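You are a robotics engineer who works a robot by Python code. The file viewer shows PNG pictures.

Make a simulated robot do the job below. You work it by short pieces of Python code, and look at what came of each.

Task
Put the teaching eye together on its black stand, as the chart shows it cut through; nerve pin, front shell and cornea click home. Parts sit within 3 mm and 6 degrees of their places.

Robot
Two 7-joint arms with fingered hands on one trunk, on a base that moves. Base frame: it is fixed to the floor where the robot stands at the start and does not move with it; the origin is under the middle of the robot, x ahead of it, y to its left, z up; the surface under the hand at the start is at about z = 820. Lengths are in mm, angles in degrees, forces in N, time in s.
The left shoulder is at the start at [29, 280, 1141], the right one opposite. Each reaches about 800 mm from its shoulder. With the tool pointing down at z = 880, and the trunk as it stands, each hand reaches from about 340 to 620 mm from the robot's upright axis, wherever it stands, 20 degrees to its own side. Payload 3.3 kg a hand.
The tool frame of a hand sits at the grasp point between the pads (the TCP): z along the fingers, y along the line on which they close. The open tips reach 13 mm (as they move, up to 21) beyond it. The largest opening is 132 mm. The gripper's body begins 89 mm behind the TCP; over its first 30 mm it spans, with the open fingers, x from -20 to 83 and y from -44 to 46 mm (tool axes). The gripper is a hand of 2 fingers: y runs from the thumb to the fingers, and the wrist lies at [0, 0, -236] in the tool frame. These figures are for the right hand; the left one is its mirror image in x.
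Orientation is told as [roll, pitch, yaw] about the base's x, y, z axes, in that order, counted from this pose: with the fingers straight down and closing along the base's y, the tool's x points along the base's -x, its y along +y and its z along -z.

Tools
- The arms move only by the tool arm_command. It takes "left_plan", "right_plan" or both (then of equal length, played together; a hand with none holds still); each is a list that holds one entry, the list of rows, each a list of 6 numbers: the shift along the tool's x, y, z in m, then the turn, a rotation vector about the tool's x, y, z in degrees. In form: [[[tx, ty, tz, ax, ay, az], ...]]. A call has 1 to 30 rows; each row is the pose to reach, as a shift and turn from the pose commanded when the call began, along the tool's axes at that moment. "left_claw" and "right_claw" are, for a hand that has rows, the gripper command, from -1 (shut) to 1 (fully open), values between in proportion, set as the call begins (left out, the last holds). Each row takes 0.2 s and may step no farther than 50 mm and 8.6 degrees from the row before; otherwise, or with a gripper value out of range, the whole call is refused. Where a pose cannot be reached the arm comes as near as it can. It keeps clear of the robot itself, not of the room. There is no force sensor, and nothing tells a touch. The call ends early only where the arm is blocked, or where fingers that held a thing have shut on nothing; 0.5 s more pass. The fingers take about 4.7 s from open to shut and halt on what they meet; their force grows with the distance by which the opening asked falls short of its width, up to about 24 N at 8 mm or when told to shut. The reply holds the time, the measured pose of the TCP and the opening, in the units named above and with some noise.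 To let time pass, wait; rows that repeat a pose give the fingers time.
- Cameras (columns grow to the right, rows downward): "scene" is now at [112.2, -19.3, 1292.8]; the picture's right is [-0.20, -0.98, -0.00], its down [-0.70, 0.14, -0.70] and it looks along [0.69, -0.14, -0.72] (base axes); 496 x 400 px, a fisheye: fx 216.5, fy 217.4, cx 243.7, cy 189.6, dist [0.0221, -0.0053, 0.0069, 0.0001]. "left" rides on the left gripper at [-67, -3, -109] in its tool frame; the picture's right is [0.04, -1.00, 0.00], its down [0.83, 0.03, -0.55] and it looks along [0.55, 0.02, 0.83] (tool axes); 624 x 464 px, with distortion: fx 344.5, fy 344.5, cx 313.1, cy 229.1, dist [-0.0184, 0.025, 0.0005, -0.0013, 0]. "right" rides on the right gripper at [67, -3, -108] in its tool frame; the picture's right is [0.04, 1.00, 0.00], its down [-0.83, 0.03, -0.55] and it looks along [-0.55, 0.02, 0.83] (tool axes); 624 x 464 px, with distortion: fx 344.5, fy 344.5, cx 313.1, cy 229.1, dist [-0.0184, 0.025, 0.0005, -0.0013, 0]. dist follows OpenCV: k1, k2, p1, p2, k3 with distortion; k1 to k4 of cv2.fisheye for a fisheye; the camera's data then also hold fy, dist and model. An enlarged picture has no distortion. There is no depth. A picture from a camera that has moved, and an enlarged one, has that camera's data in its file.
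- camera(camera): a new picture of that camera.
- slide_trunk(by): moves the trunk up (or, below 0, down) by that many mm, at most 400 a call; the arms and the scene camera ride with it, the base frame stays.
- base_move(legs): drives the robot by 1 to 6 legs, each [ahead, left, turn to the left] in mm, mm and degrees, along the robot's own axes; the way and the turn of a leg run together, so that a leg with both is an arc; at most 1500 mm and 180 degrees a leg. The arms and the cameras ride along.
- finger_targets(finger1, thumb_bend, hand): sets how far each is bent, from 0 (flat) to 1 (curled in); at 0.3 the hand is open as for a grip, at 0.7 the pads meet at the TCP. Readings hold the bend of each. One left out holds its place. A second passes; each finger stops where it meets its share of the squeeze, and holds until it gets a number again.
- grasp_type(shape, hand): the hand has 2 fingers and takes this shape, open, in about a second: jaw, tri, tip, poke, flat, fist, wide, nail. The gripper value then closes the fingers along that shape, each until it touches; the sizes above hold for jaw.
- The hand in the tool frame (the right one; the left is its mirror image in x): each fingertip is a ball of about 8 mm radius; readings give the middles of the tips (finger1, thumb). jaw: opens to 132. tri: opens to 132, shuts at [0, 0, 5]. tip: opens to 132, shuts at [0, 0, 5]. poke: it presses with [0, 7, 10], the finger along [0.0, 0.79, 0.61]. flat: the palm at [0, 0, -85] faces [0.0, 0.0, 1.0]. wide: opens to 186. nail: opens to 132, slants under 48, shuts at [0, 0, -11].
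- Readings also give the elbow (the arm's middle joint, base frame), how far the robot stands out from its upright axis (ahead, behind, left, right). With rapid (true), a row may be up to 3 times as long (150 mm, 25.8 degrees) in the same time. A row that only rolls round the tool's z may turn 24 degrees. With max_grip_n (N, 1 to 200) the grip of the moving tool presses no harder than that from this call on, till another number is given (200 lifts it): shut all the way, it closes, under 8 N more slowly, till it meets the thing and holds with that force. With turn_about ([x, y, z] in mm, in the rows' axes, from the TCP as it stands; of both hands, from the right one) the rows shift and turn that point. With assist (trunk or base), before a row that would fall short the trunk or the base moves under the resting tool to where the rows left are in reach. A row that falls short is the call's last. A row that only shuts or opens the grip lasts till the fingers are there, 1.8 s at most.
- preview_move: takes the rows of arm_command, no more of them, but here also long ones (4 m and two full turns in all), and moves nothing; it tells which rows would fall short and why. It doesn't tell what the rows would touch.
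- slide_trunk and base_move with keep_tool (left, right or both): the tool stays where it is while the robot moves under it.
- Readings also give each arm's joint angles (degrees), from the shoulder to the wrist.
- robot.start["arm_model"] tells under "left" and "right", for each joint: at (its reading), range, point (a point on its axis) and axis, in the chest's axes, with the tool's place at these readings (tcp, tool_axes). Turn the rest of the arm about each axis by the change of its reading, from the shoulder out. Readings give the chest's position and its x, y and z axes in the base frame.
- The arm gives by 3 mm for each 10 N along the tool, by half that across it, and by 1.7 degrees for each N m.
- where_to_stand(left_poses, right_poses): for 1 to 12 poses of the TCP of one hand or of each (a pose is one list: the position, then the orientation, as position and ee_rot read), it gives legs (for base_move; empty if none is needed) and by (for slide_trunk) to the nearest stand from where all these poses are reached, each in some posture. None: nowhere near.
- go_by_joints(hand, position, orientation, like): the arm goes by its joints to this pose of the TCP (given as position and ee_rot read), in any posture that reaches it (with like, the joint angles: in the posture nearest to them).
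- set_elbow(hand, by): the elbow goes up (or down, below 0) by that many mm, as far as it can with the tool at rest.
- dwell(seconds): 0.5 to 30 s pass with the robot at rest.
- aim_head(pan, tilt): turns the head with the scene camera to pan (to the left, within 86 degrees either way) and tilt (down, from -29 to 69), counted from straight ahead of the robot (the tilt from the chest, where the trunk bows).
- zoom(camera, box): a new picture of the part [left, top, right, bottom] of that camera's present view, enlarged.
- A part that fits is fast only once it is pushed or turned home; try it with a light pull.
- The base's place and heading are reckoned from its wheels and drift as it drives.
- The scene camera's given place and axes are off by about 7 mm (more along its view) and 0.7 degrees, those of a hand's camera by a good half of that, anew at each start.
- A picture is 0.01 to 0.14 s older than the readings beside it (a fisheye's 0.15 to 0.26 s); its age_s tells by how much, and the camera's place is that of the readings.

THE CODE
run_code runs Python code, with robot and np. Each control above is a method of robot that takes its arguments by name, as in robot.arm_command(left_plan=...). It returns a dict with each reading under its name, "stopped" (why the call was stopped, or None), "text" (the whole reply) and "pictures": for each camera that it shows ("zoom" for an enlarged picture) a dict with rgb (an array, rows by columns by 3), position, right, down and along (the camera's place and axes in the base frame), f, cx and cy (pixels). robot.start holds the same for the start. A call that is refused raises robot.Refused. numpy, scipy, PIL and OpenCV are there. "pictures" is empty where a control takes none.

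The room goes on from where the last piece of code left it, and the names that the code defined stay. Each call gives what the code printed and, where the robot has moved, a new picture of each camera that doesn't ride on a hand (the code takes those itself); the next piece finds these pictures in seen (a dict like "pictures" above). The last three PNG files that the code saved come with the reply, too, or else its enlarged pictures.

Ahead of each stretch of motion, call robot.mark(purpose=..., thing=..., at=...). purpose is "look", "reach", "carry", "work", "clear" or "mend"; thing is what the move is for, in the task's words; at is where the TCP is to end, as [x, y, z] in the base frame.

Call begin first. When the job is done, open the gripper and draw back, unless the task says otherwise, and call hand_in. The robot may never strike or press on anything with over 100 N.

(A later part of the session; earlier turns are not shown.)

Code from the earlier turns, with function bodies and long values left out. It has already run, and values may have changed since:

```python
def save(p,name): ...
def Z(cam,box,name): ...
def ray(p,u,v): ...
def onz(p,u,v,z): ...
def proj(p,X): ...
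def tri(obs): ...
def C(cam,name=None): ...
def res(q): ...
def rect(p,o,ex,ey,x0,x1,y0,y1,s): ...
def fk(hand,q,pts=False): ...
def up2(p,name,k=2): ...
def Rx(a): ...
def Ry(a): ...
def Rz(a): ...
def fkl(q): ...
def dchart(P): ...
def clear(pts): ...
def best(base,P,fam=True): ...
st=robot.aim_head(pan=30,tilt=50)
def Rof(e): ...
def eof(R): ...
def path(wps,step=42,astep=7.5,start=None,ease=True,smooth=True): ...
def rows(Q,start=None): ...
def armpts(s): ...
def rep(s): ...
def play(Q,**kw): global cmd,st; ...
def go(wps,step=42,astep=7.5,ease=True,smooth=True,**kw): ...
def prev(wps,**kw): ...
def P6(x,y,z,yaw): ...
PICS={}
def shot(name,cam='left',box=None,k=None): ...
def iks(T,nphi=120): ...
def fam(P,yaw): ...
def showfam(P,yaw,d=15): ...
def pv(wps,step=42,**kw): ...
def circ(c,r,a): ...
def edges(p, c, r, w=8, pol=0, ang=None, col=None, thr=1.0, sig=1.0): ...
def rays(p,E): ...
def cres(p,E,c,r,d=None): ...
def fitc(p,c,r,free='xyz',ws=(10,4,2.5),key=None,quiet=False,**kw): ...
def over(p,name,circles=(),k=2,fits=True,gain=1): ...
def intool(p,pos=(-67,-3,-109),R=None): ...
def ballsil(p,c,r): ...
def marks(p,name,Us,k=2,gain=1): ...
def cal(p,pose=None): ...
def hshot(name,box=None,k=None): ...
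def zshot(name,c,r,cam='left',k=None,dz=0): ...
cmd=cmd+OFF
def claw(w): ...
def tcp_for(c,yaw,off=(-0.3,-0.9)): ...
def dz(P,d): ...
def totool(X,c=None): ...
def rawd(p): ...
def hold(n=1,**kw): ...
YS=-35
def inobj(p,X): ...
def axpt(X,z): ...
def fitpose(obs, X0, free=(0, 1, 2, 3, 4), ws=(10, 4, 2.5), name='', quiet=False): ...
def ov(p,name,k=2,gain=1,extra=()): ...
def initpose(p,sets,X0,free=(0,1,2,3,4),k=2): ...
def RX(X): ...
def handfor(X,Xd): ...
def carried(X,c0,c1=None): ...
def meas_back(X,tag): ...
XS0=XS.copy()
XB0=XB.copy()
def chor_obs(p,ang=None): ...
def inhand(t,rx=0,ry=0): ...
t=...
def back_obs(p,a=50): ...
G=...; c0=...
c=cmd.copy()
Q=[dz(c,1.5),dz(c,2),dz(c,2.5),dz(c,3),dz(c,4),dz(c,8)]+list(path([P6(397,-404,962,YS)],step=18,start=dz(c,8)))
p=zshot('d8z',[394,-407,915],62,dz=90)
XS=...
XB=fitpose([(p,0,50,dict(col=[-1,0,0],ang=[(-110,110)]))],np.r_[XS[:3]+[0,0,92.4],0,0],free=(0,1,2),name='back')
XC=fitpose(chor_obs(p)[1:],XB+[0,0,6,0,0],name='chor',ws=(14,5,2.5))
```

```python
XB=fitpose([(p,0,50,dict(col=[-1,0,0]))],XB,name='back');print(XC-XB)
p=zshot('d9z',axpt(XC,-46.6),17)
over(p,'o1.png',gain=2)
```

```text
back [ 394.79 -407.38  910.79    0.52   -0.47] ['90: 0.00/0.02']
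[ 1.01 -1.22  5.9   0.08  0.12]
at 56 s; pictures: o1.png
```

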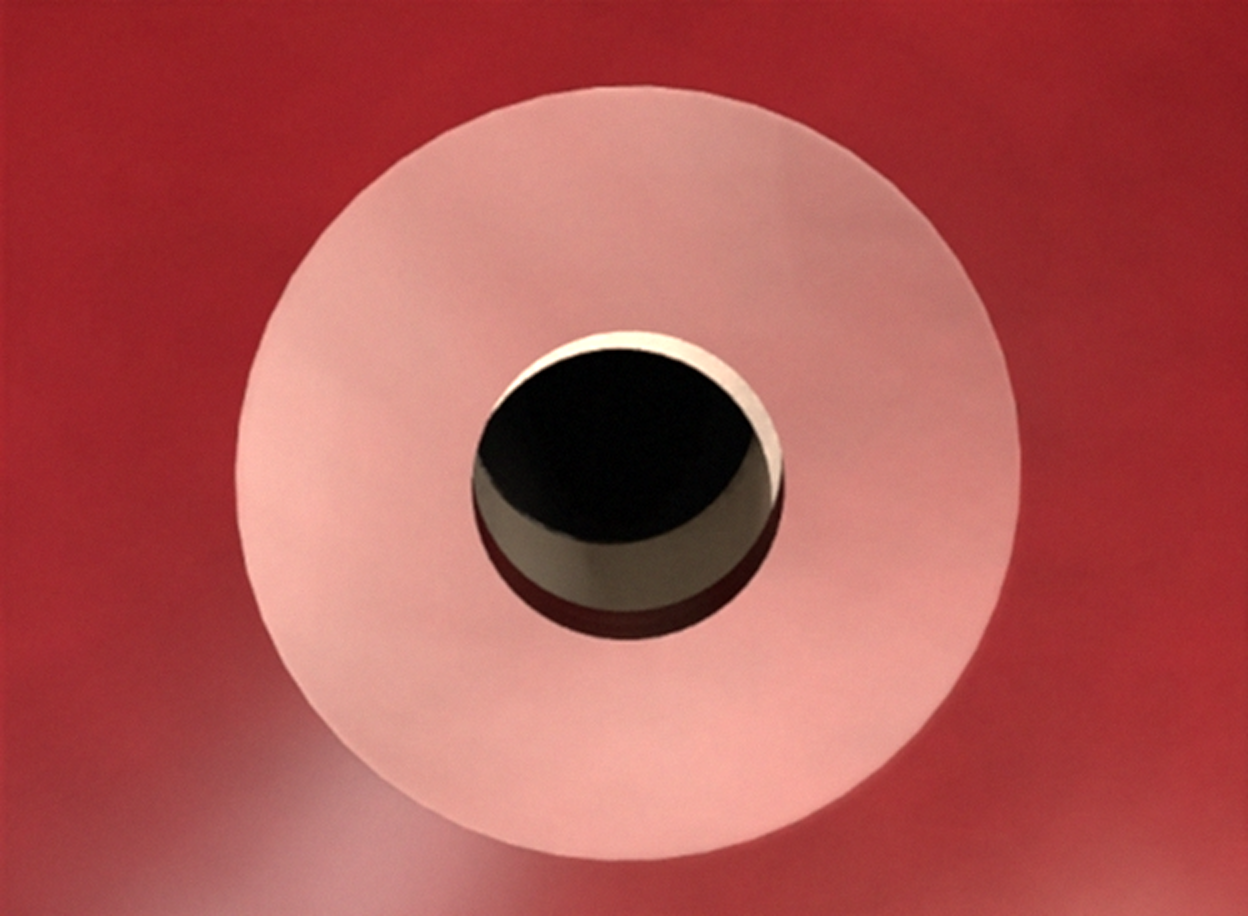

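```python
for W1 in ([P6(590,-285,958,-22),P6(640,-90,945,-8),P6(595,70,925,3),P6(559,110.5,908,6)],[P6(590,-285,958,-22),P6(660,-90,945,-8),P6(630,70,925,3),P6(559,110.5,908,6)]):
    print(pv(W1+[P6(559,110.5,873,6)]),pv(W1+[P6(559,110.5,873,6),P6(570,105,920,6),P6(620,50,945,3),P6(650,-90,960,-8),P6(590,-285,982,-22),P6(395,-407,985,YS)]))
```

```text
ok ok
ok ok
at 56 s; pictures: scene
```

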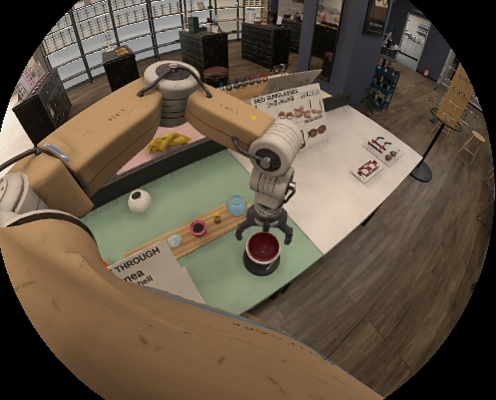

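```python
robot.mark(purpose='reach',thing='retina',at=[559.,110.,875.])
go([P6(595,-295,958,-22),P6(655,-90,945,-8),P6(620,70,925,3),P6(559,110.5,908,6)],step=38,left_claw=claw(102))
b=hshot('e0',k=2)
p=zshot('e0z',[558,110.5,872.6],52,k=2)
```

```text
t 60.3 stop None pos [561.1, 110.8, 907.4] [0.0, 0.1, 6.1] d [ 2.1  0.3 -0.6  0.   0.1  0.1] 
  gap 102.2 [0.39, 0.39] [[-0.8, 58.9, 5.8], [0.3, -59.8, 5.0]] q [90.7, 134.8, -127.1, 119.5, -57.2, -17.3, -136.6] elb [444.6, 231.1, 1322.9] chest [110.8, -179.3, 1340.6] clr 92
   ["left joints allow a turn about the tool's z of: [40.0, -310.0]"]
at 60 s; pictures: scene, e0.png, e0z.png
```

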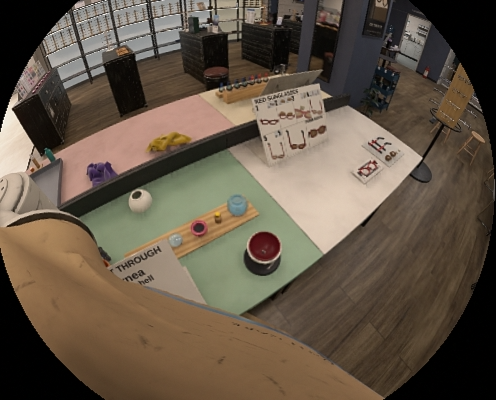

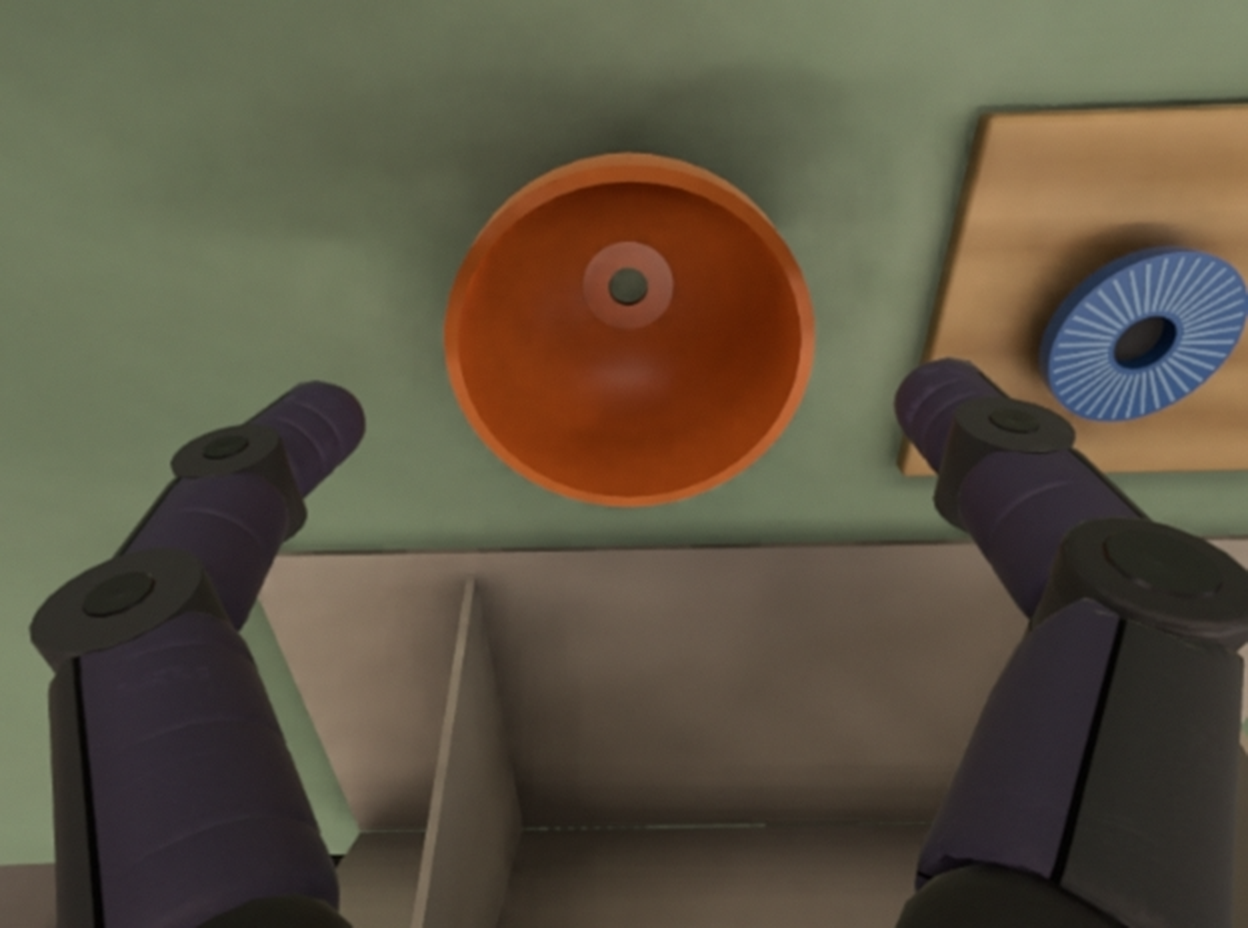

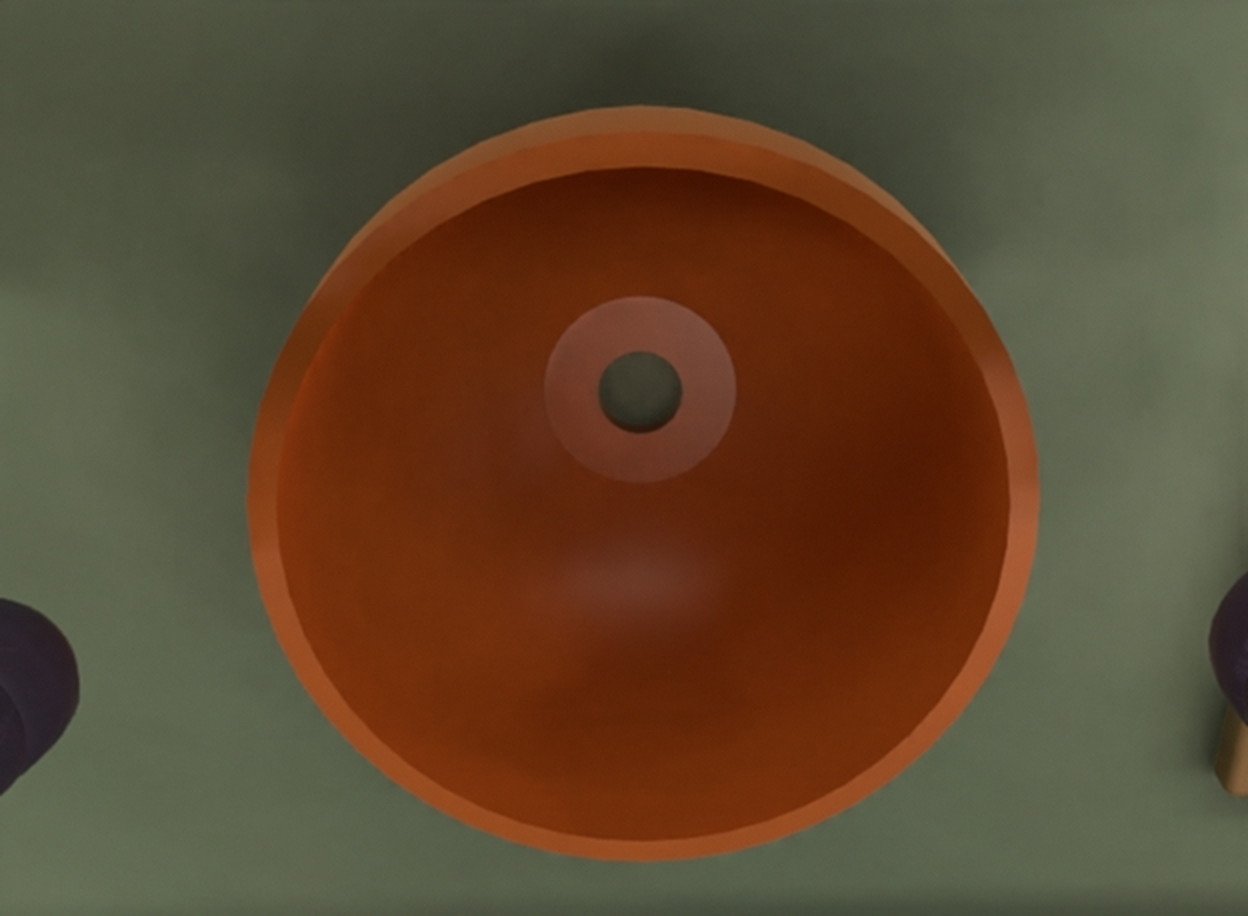

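```python
def ret_obs(p,hole=True): return [(p,0,42,dict(col=[-1,0,0],ang=[(45,75),(105,255),(285,315)])),(p,0,39,dict(col=[0,1,1],ang=[(-60,60),(110,250)],wmax=6))]+([(p,-48.8,13.2,dict(col=[0,-0.5,-1]))] if hole else [])
XR=initpose(p,[(0,42,[(248,500),(1039,500),(645,861),(400,785)])],[558,110,872,0,0],free=(0,1,2))
XR=fitpose(ret_obs(p),XR,name='ret');print(totool(XR))
pi=hshot('e0i',box=[510,115,624,220]);h=onz(PICS['e0'],1146/2,342/2,846)
XI=fitpose([(pi,0,24.8,dict(col=[1,0,-1],ang=[(100,260)])),(pi,-5.5,24.8,dict(col=[1,0,-1],ang=[(-70,70)]))],np.r_[h,0,0],free=(0,1,2),name='iris',ws=(25,8,3));ov(pi,'o2.png')
G=tcp_for([XR[0],XR[1],XR[2]+2.3],6,off=(-0.2,-0.6))
go([dz(G,22),G],step=9)
p=zshot('e1z',XR[:3],52);XR=fitpose(ret_obs(p),XR,name='ret');t=totool(XR);print(t);ov(p,'o1.png')
```

```text
ret [557.42 108.49 872.79   0.39  -0.42] ['67: 0.07/0.07', '85: -0.05/0.05', '89: -0.27/0.27']
[ 1.79 -1.83 35.21]
iris [557.47 -32.82 842.53   0.     0.  ] ['54: 0.01/0.03', '47: -0.01/0.02']
t 62.3 stop None pos [558.2, 108.3, 873.3] [0.1, 0.1, 6.1] d [ 1.05 -0.77 -1.79  0.1   0.1   0.1 ] 
  gap 102.2 [0.39, 0.39] [[-0.8, 58.9, 5.8], [0.3, -59.8, 5.0]] q [95.8, 133.0, -136.4, 114.8, -51.8, -19.9, -139.9] elb [449.1, 228.2, 1305.0] chest [110.6, -179.2, 1340.6] clr 86
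   ["left joints allow a turn about the tool's z of: [40.0, -320.0]"]
ret [558.53 108.49 872.48   0.32  -0.45] ['66: 0.10/0.10', '87: -0.05/0.05', '90: -0.25/0.25']
[-1.31 -0.72  2.61]
at 62 s; pictures: scene, o2.png, o1.png
```

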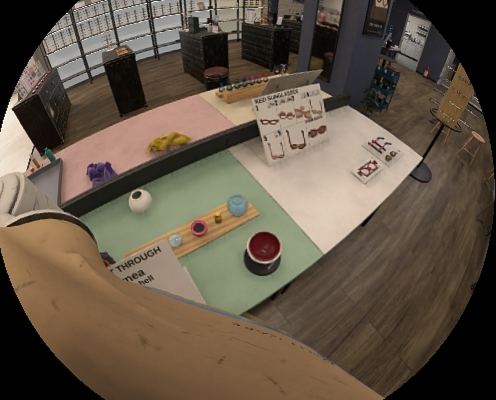

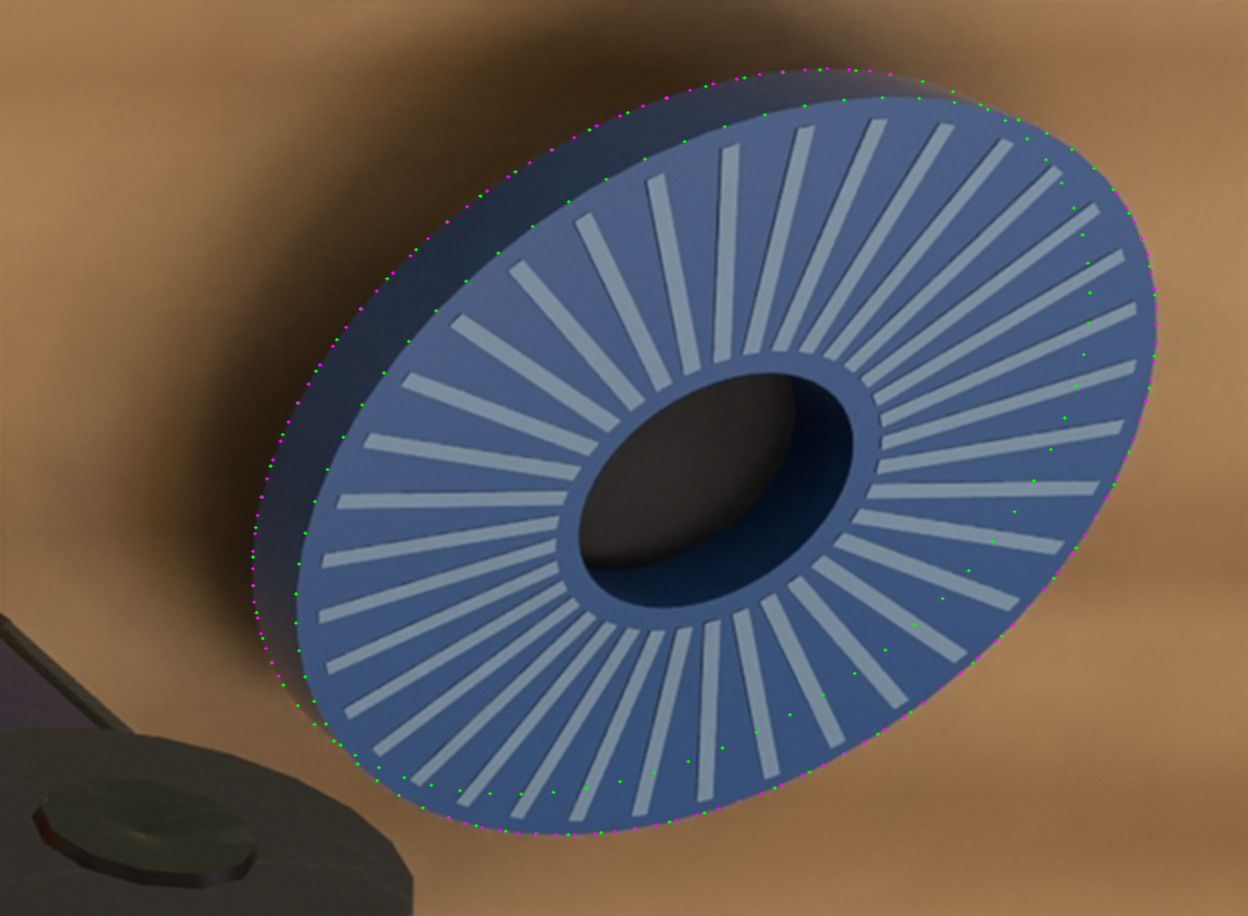

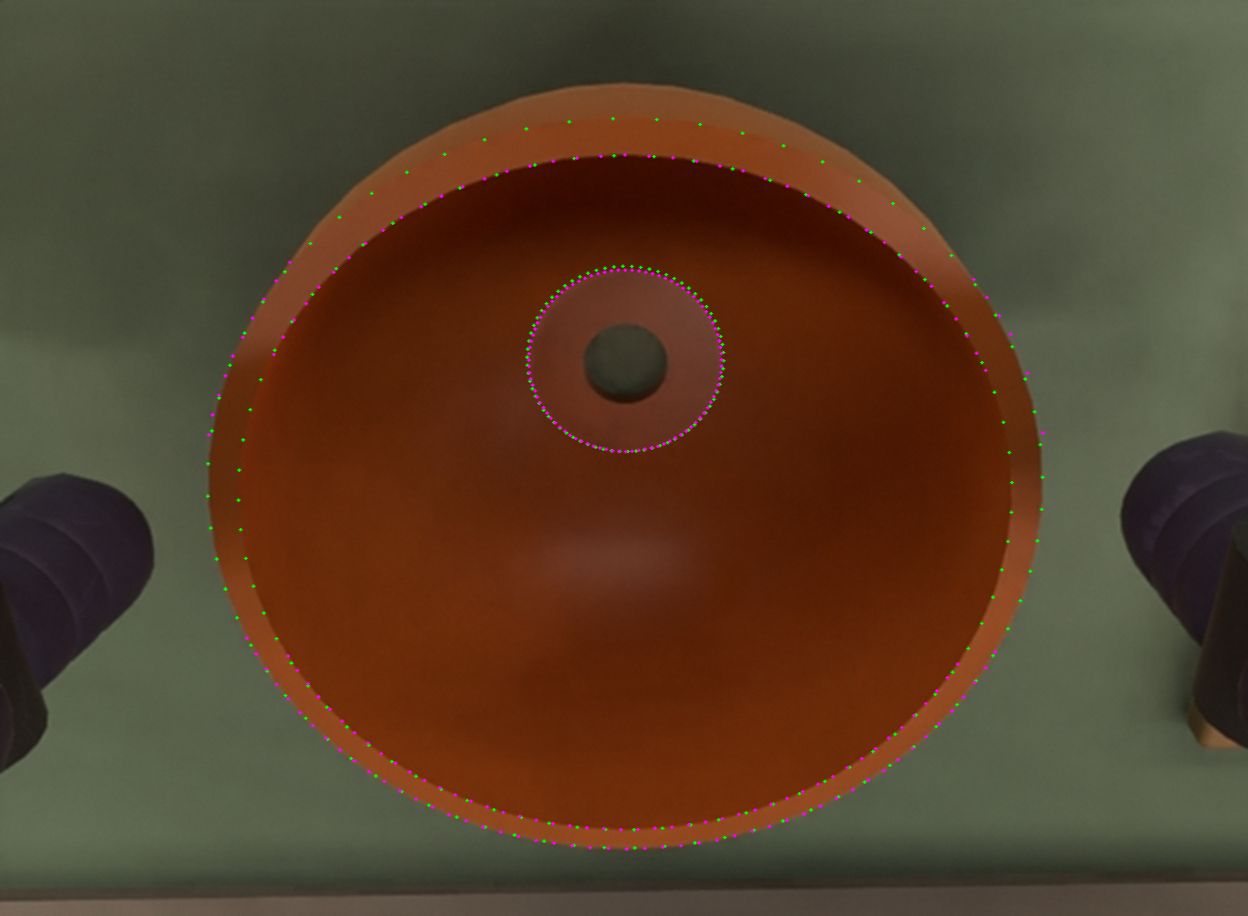

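```python
def ret_obs(p,hole=True): return [(p,0,42.05,dict(col=[-1,0,0],ang=[(45,75),(115,245),(285,315)])),(p,0,38.97,dict(col=[0,1,1],ang=[(-60,60),(115,245)],wmax=6))]+([(p,-48.8,12.95,dict(col=[0,-0.5,-1]))] if hole else [])
def tipmid(): return np.mean(st['left_fingertips'],axis=0)
G=tcp_for([XR[0],XR[1],XR[2]+2.2],6,off=(-0.3,-0.7))
play([G,G],left_claw=-1,max_grip_n=5)
m=tipmid();p=hshot('e2z',box=[140,50,500,320]);XR=fitpose(ret_obs(p),inhand([0,m[1],2]),name='ret',ws=(14,5,2.5));t=totool(XR);print(t);ov(p,'o1.png')
```

```text
t 63.2 stop None pos [558.4, 108.2, 873.0] [0.1, 0.1, 6.1] d [ 0.24 -0.95 -1.68  0.1   0.1   0.1 ] 
  gap 91.1 [0.44, 0.42] [[-1.1, 51.7, 5.0], [0.0, -56.6, 5.0]] q [95.9, 133.0, -136.5, 114.7, -51.8, -19.9, -139.9] elb [449.1, 228.2, 1305.0] chest [110.7, -179.3, 1340.6] clr 86
   ["left joints allow a turn about the tool's z of: [40.0, -320.0]"]
ret [559.3  108.69 872.16   0.36  -0.17] ['59: 0.04/0.04', '84: -0.03/0.03', '90: 0.00/0.02']
[-1.09 -0.58  2.52]
at 63 s; pictures: scene, o1.png
```

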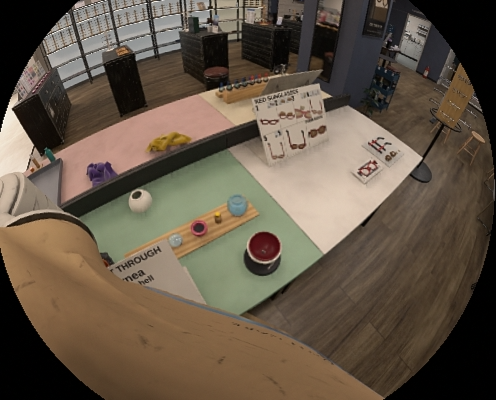

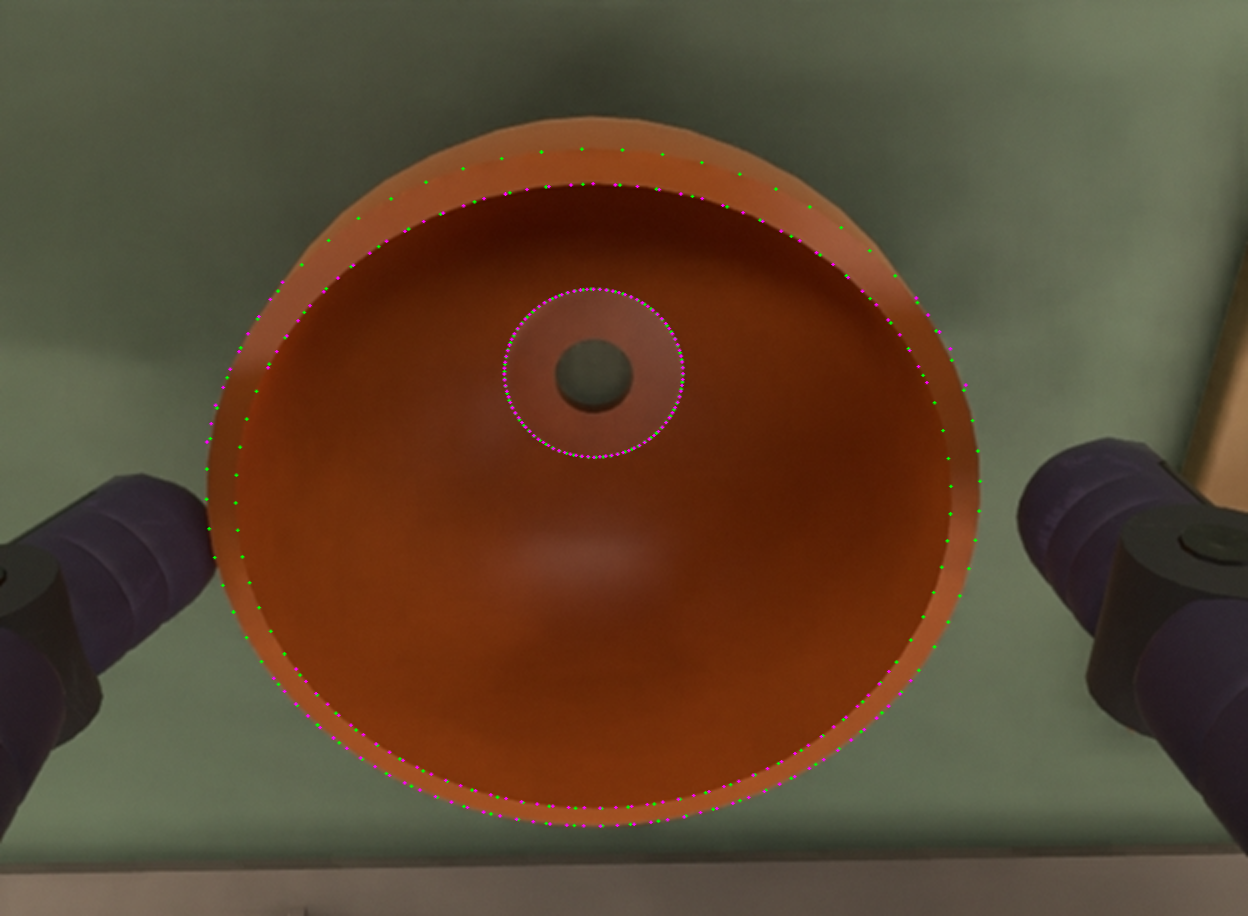

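```python
p=hshot('e3z',box=[140,50,500,320])
def search(obs,cands,**kw):
    bs=None
    for X0 in cands:
        n=sum(len(edges(inobj(p_,X0),np.array([0,0,z]),r,w=5,**{k:v for k,v in k_.items() if k not in('wmax','thr')},thr=2)) for p_,z,r,k_ in obs)
        if bs is None or n>bs[0]:bs=(n,X0)
    return fitpose(obs,bs[1],**kw)
XR=search(ret_obs(p),[inhand([-0.5,y,2]) for y in np.arange(-9,3,1.5)],name='ret');t=totool(XR);print(t);ov(p,'o1.png')
```

```text
ret [560.19  99.76 872.4    1.79  -0.11] ['64: 0.05/0.05', '83: -0.03/0.03', '90: -0.01/0.02']
[-1.04 -9.55  2.29]
at 64 s; pictures: o1.png
```

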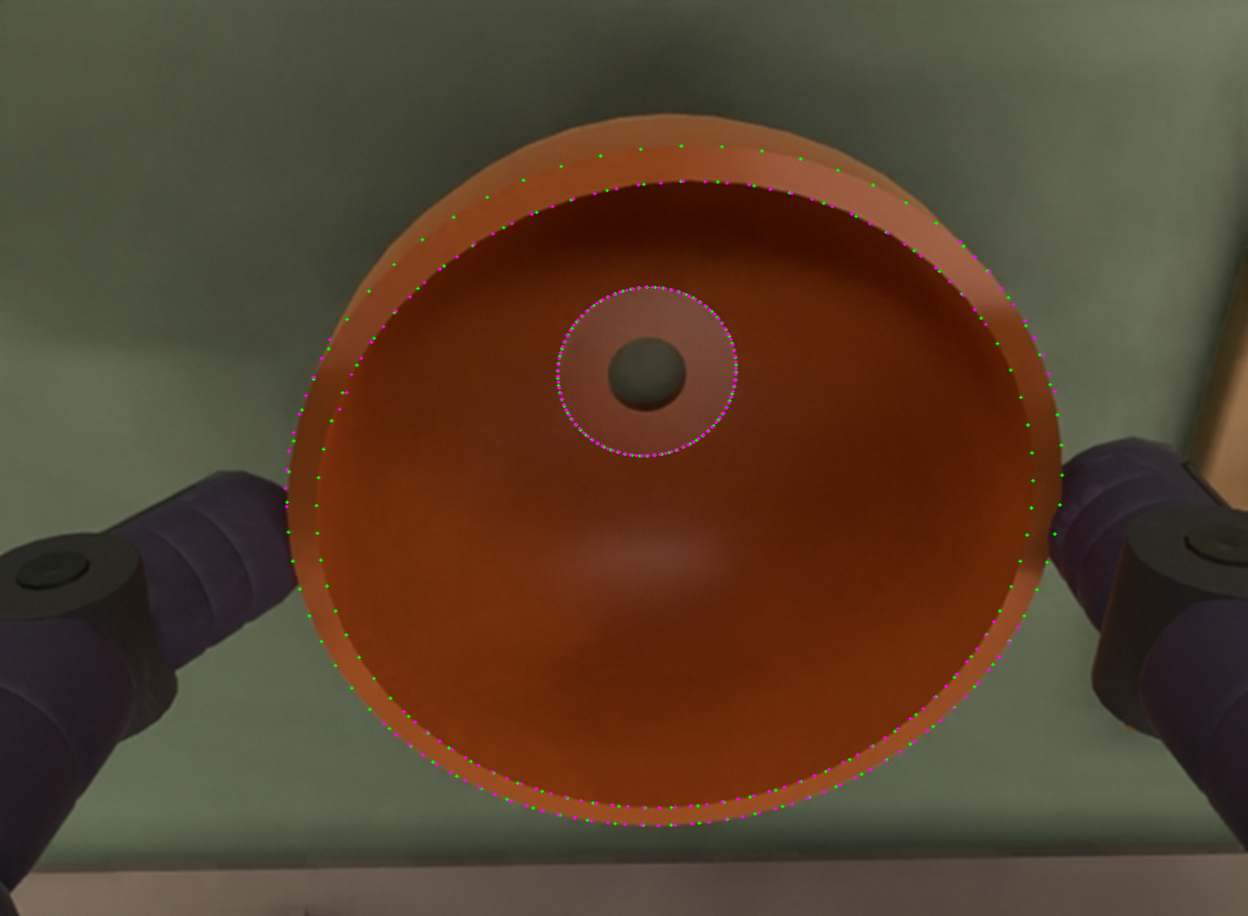

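```python
hold(1,left_claw=-1)
p=hshot('e4z',box=[140,50,500,320]);XR=fitpose(ret_obs(p),XR,name='ret',ws=(14,5,2.5));t0=totool(XR);print(t0)
robot.mark(purpose='carry',thing='retina',at=[400.,-400.,930.])
c0=cmd.copy();go([cmd+[3,0,28,0,0,0]],step=8)
p=hshot('e5z',box=[140,50,500,320]);XR=fitpose(ret_obs(p),carried(XR,c0),name='ret',ws=(14,5,2.5));t=totool(XR);print(t);ov(p,'o1.png')
```

```text
t 64.8 stop None pos [558.4, 108.2, 872.9] [0.1, 0.1, 6.1] d [ 0.24 -0.95 -1.78  0.1   0.1   0.1 ] 
  gap 72.8 [0.51, 0.44] [[0.5, 38.9, 4.9], [-0.6, -54.2, 5.1]] q [95.9, 133.0, -136.5, 114.7, -51.8, -19.9, -140.0] elb [449.1, 228.2, 1305.0] chest [110.7, -179.2, 1340.6] clr 86
   ["left joints allow a turn about the tool's z of: [40.0, -320.0]"]
ret [560.04 101.38 872.64   1.05  -0.16] ['63: 0.05/0.05', '83: -0.03/0.03', '90: -0.00/0.02']
[-1.06 -7.93  2.04]
t 66.1 stop None pos [561.2, 110.0, 902.4] [0.1, 0.1, 6.1] d [ 0.04  0.85 -0.28  0.1   0.1   0.1 ] 
  gap 72.8 [0.5, 0.45] [[0.5, 38.9, 4.9], [-0.8, -54.1, 3.7]] q [91.2, 133.9, -128.5, 118.9, -56.2, -17.7, -136.5] elb [448.8, 233.1, 1321.1] chest [110.7, -179.3, 1340.1] clr 92
   ["left joints allow a turn about the tool's z of: [40.0, -310.0]"]
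ret [563.   101.62 900.99   1.22  -0.17] ['55: 0.04/0.04', '83: -0.02/0.03', '90: -0.01/0.02']
[-1.05 -7.69  1.7 ]
at 66 s; pictures: scene, o1.png
```

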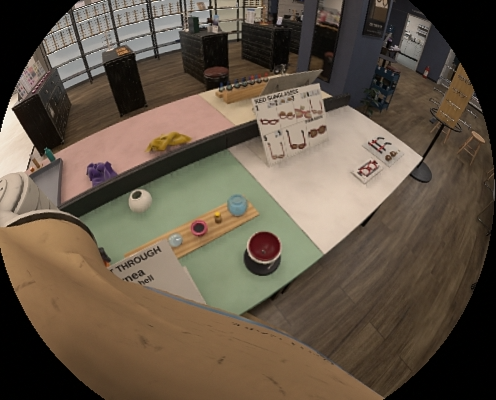

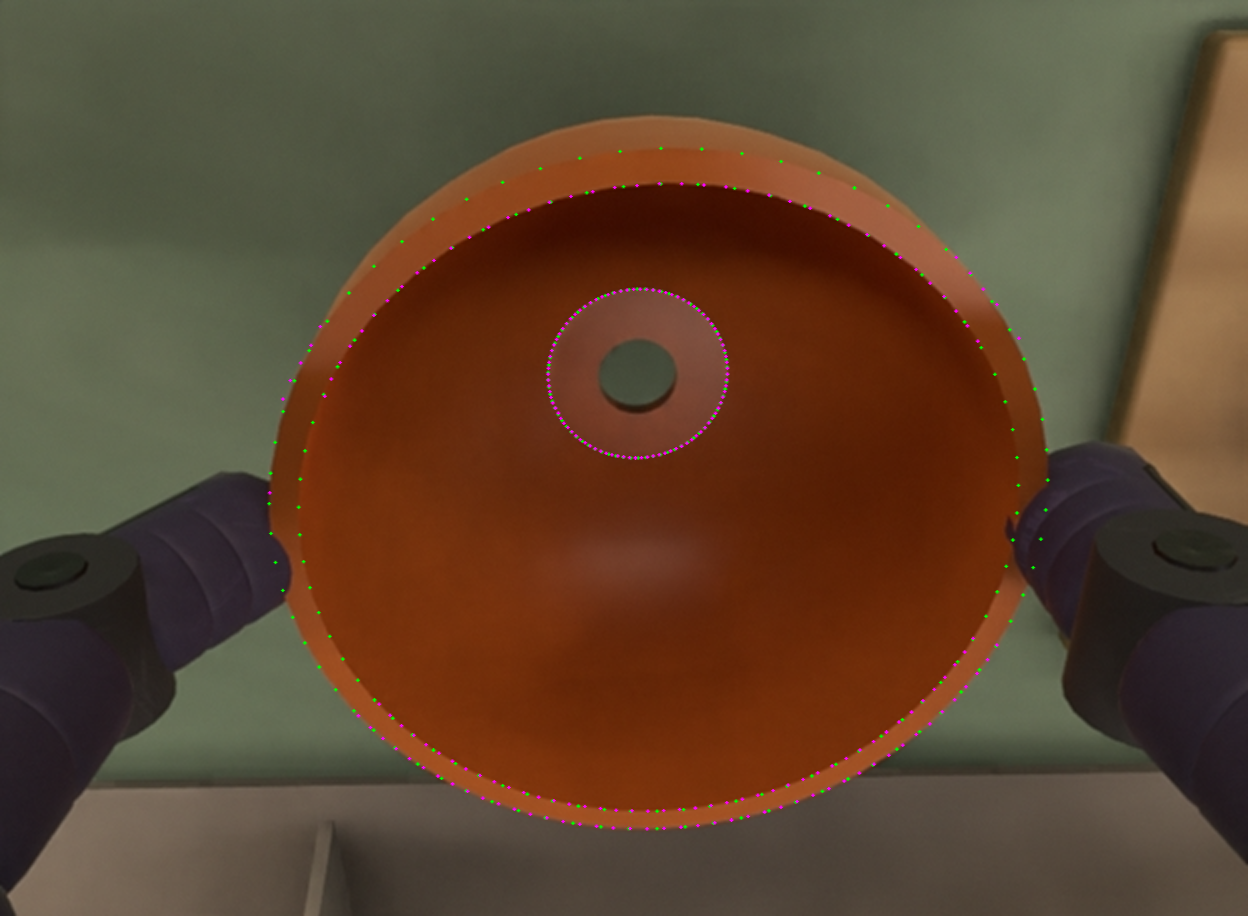

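```python
G=tcp_for([394.5,-407.2,916+t[2]+52+12],YS,off=t[:2])
W1=[P6(622,55,935,3),P6(655,-90,955,-8),P6(590,-285,980,-22),G]
print(pv(W1,step=26),len(path(W1,step=26)))
c0=cmd.copy();go(W1,step=26)
p=hshot('e6z',box=[140,0,500,320]);XR=fitpose(ret_obs(p)[1:],carried(XR,c0),name='ret',ws=(14,5,2.5));t=totool(XR);print(t)
XB=fitpose(back_obs(p,55),[394.5,-407,909.5,0,0],free=(0,1,2),name='back');ov(p,'o1.png')
```

```text
ok 28
t 72.8 stop None pos [399.3, -401.2, 981.0] [-0.1, 0.0, -34.8] d [ 1.25 -0.9  -0.7  -0.1   0.    0.2 ] 
  gap 72.8 [0.5, 0.45] [[0.5, 38.9, 4.9], [-0.8, -54.1, 3.7]] q [96.5, 11.5, -112.0, 103.7, -68.2, 0.8, -66.0] elb [537.2, -272.2, 1360.7] chest [110.5, -183.1, 1340.7] clr 178
   ["left joints allow a turn about the tool's z of: [110.0, -240.0]"]
ret [ 394.48 -407.21  979.88    0.89   -0.86] ['84: -0.00/0.02', '84: 0.00/0.02']
[-1.04 -7.7   1.82]
back [ 394.13 -407.17  909.6     0.      0.  ] ['37: 0.06/0.17', '32: 0.01/0.05', '20: -0.04/0.14']
at 73 s; pictures: scene, o1.png
```

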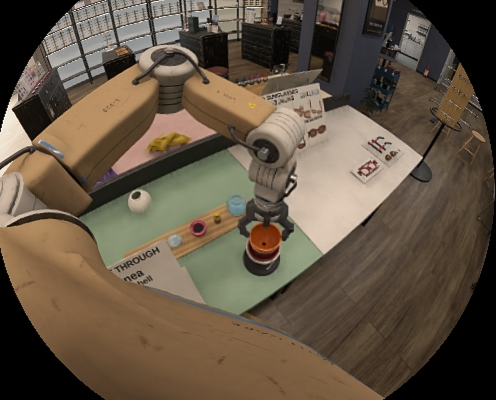

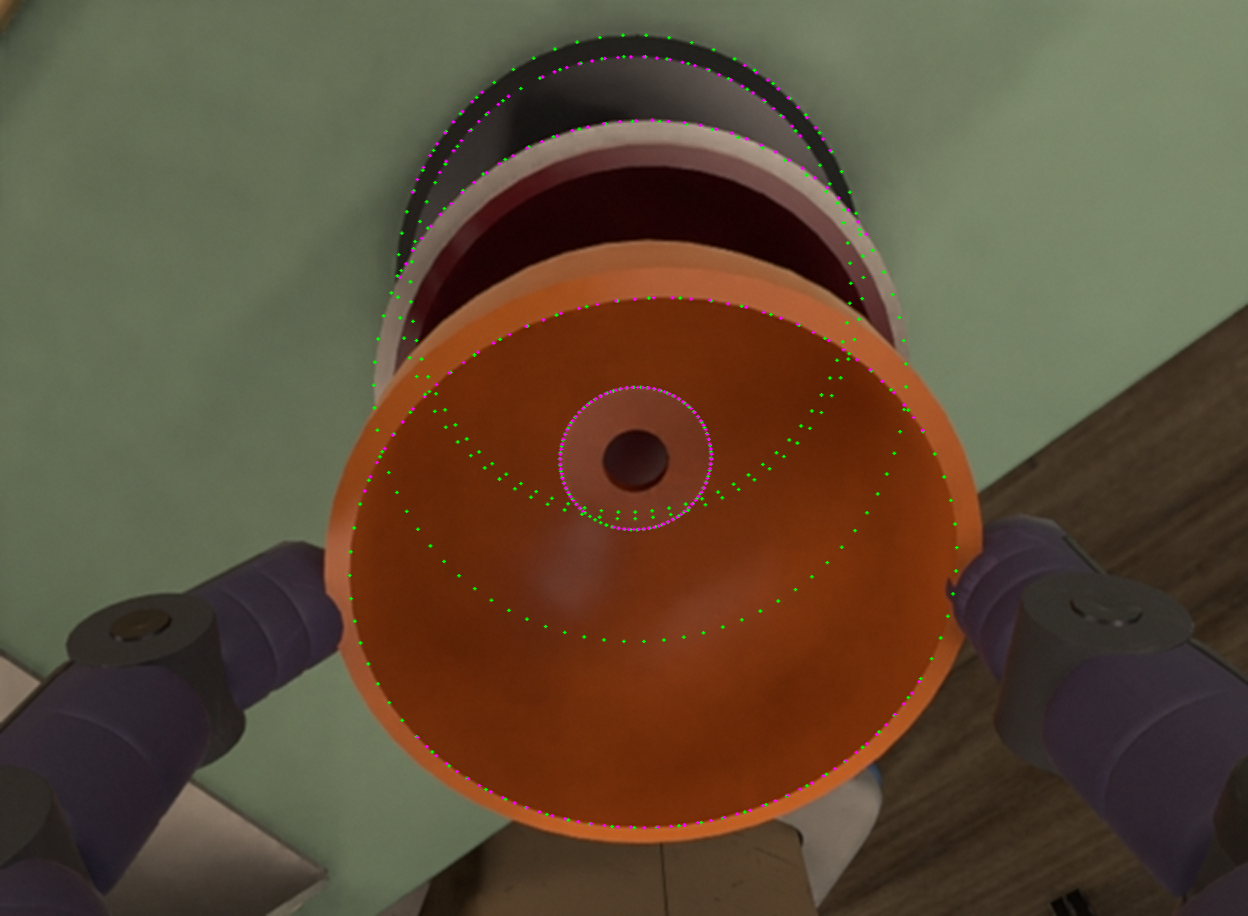

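```python
oc=np.array([0.6,-0.7,0])
G=handfor(XR,np.r_[XB[:3]+oc+[0,0,12+16],0,0]);c0=cmd.copy();go([dz(G,15),G],step=11)
p=hshot('e7z',box=[140,0,500,320]);XR=fitpose(ret_obs(p)[1:],carried(XR,c0),name='ret');XB=fitpose(back_obs(p,55),XB,free=(0,1,2),name='back');print(XR-XB)
if np.linalg.norm((XR-XB)[:2])<2.8:
    G=handfor(XR,np.r_[XB[:3]+oc+[0,0,12+6.6],XR[3:]]);c0=cmd.copy();go([dz(G,5),G],step=4)
    p=hshot('e8z',box=[140,0,500,320]);XR=fitpose(ret_obs(p)[1:],carried(XR,c0),name='ret');XB=fitpose(back_obs(p,70),XB,free=(0,1,2),name='back');print(XR-XB)
ov(p,'o1.png')
```

```text
t 74.1 stop None pos [399.4, -401.2, 937.8] [-1.2, 0.3, -34.7] d [ 1.08 -0.26 -1.46  0.02  0.1   0.3 ] 
  gap 72.8 [0.5, 0.45] [[0.5, 38.9, 4.9], [-0.8, -54.1, 3.7]] q [90.7, 11.3, -115.0, 99.5, -64.1, -3.9, -70.0] elb [539.0, -273.3, 1329.4] chest [110.6, -183.1, 1340.7] clr 173
   ["left joints allow a turn about the tool's z of: [110.0, -250.0]"]
ret [ 394.73 -407.87  937.59    0.06    0.1 ] ['84: -0.00/0.02', '85: 0.00/0.02']
back [ 393.74 -407.69  910.83    0.      0.  ] ['37: 0.02/0.08', '28: 0.00/0.03', '20: -0.08/0.12']
[ 0.99 -0.18 26.76  0.06  0.1 ]
t 75.2 stop None pos [398.8, -402.1, 931.8] [-1.2, 0.3, -34.7] d [ 0.87 -0.64  0.7   0.02  0.1   0.3 ] 
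  gap 72.8 [0.5, 0.45] [[0.5, 38.9, 4.9], [-0.8, -54.1, 3.7]] q [89.6, 10.8, -115.5, 98.3, -63.4, -4.5, -70.7] elb [539.7, -274.5, 1326.3] chest [110.5, -183.0, 1340.7] clr 173
   ["left joints allow a turn about the tool's z of: [110.0, -250.0]"]
ret [ 394.33 -408.39  929.44   -0.06   -0.06] ['84: -0.00/0.02', '84: 0.01/0.02']
back [ 394.2  -407.42  910.87    0.      0.  ] ['44: 0.04/0.07', '28: -0.04/0.05', '20: -0.09/0.13']
[ 0.13 -0.97 18.57 -0.06 -0.06]
at 75 s; pictures: scene, o1.png
```

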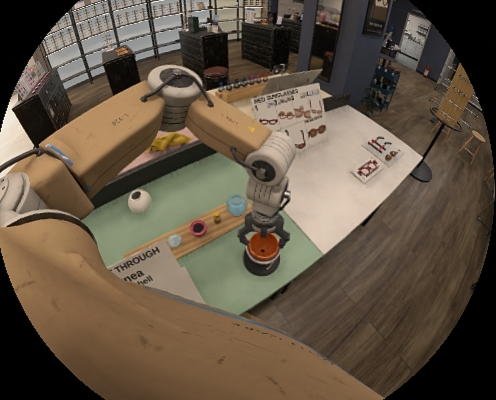

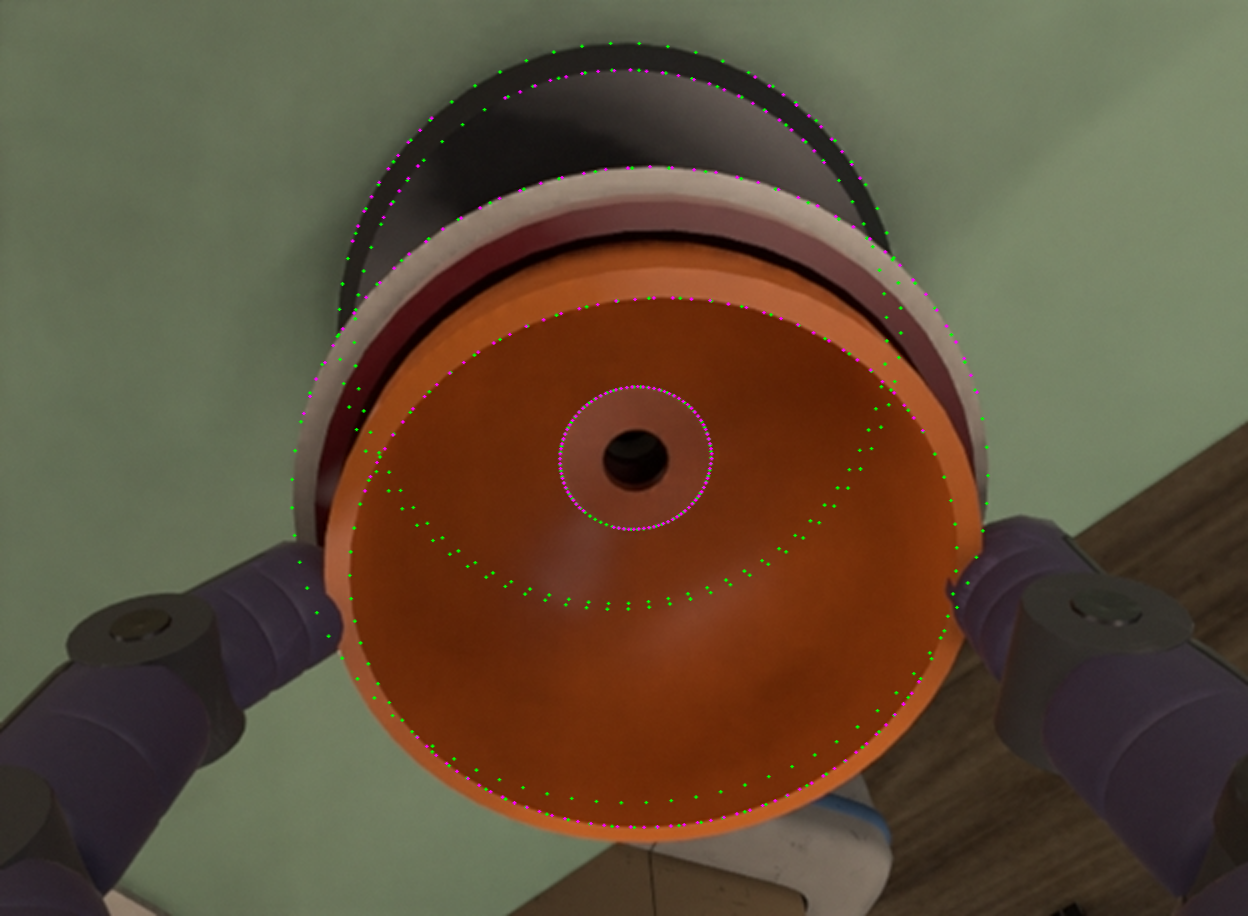

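```python
robot.mark(purpose='clear',thing='retina',at=[398.,-403.,965.])
hold(1,left_claw=claw(102))
go([P6(398,-403,965,YS)],step=15)
p=zshot('e9z',[394,-407,920],62,dz=95)
XB=fitpose([(p,0,50,dict(col=[-1,0,0],ang=[(-100,100)]))]+back_obs(p)[1:],XB,name='back')
XR=fitpose(ret_obs(p)[1:],XB+[0.5,-0.5,12,0,0],name='ret',ws=(14,5,2.5));print(XR-XB,axpt(XR,-48.8)-axpt(XB,-36.8))
XC=fitpose([(p,0,42.6,dict(pol=1,ang=[(-50,50)],wmax=4)),(p,0,45.6,dict(col=[0,1,0],ang=[(-110,110)]))],XB+[1,-1.2,6,0,0],free=(0,1),name='chor');print(XC-XB)
ov(p,'o1.png')
p=zshot('e9y',axpt(XR,-48.8),16);over(p,'o2.png',gain=1.5)
```

```text
t 76.4 stop None pos [398.9, -402.3, 932.1] [-1.2, 0.3, -34.7] d [ 0.97 -0.84  1.    0.02  0.1   0.3 ] 
  gap 102.1 [0.39, 0.4] [[0.2, 58.9, 6.4], [-0.1, -60.3, 4.7]] q [89.7, 10.8, -115.5, 98.3, -63.4, -4.5, -70.7] elb [539.7, -274.5, 1326.3] chest [110.5, -183.0, 1340.7] clr 174
   ["left joints allow a turn about the tool's z of: [110.0, -250.0]"]
t 77.5 stop None pos [399.0, -403.9, 964.5] [-0.1, 0.4, -34.9] d [ 1.  -0.9 -0.5 -0.1  0.4  0.1] 
  gap 102.2 [0.39, 0.4] [[0.2, 58.9, 6.4], [-0.1, -60.3, 4.7]] q [94.0, 10.9, -112.8, 100.9, -67.3, -0.5, -68.0] elb [538.9, -274.1, 1349.6] chest [110.4, -183.0, 1340.8] clr 179
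   ["left joints allow a turn about the tool's z of: [110.0, -240.0]"]
back [ 394.54 -407.67  910.42    0.3    -0.4 ] ['67: 0.00/0.03', '29: 0.03/0.03', '20: -0.04/0.04']
ret [ 395.36 -408.81  921.98    0.34   -0.49] ['84: -0.01/0.02', '90: 0.02/0.02']
[ 0.83 -1.14 11.56  0.04 -0.09] [ 0.98 -1.04 -0.44]
chor [ 395.56 -408.86  916.42    0.3    -0.4 ] ['34: -0.02/0.04', '73: 0.04/0.05']
[ 1.03 -1.19  6.    0.    0.  ]
at 78 s; pictures: scene, o1.png, o2.png
```

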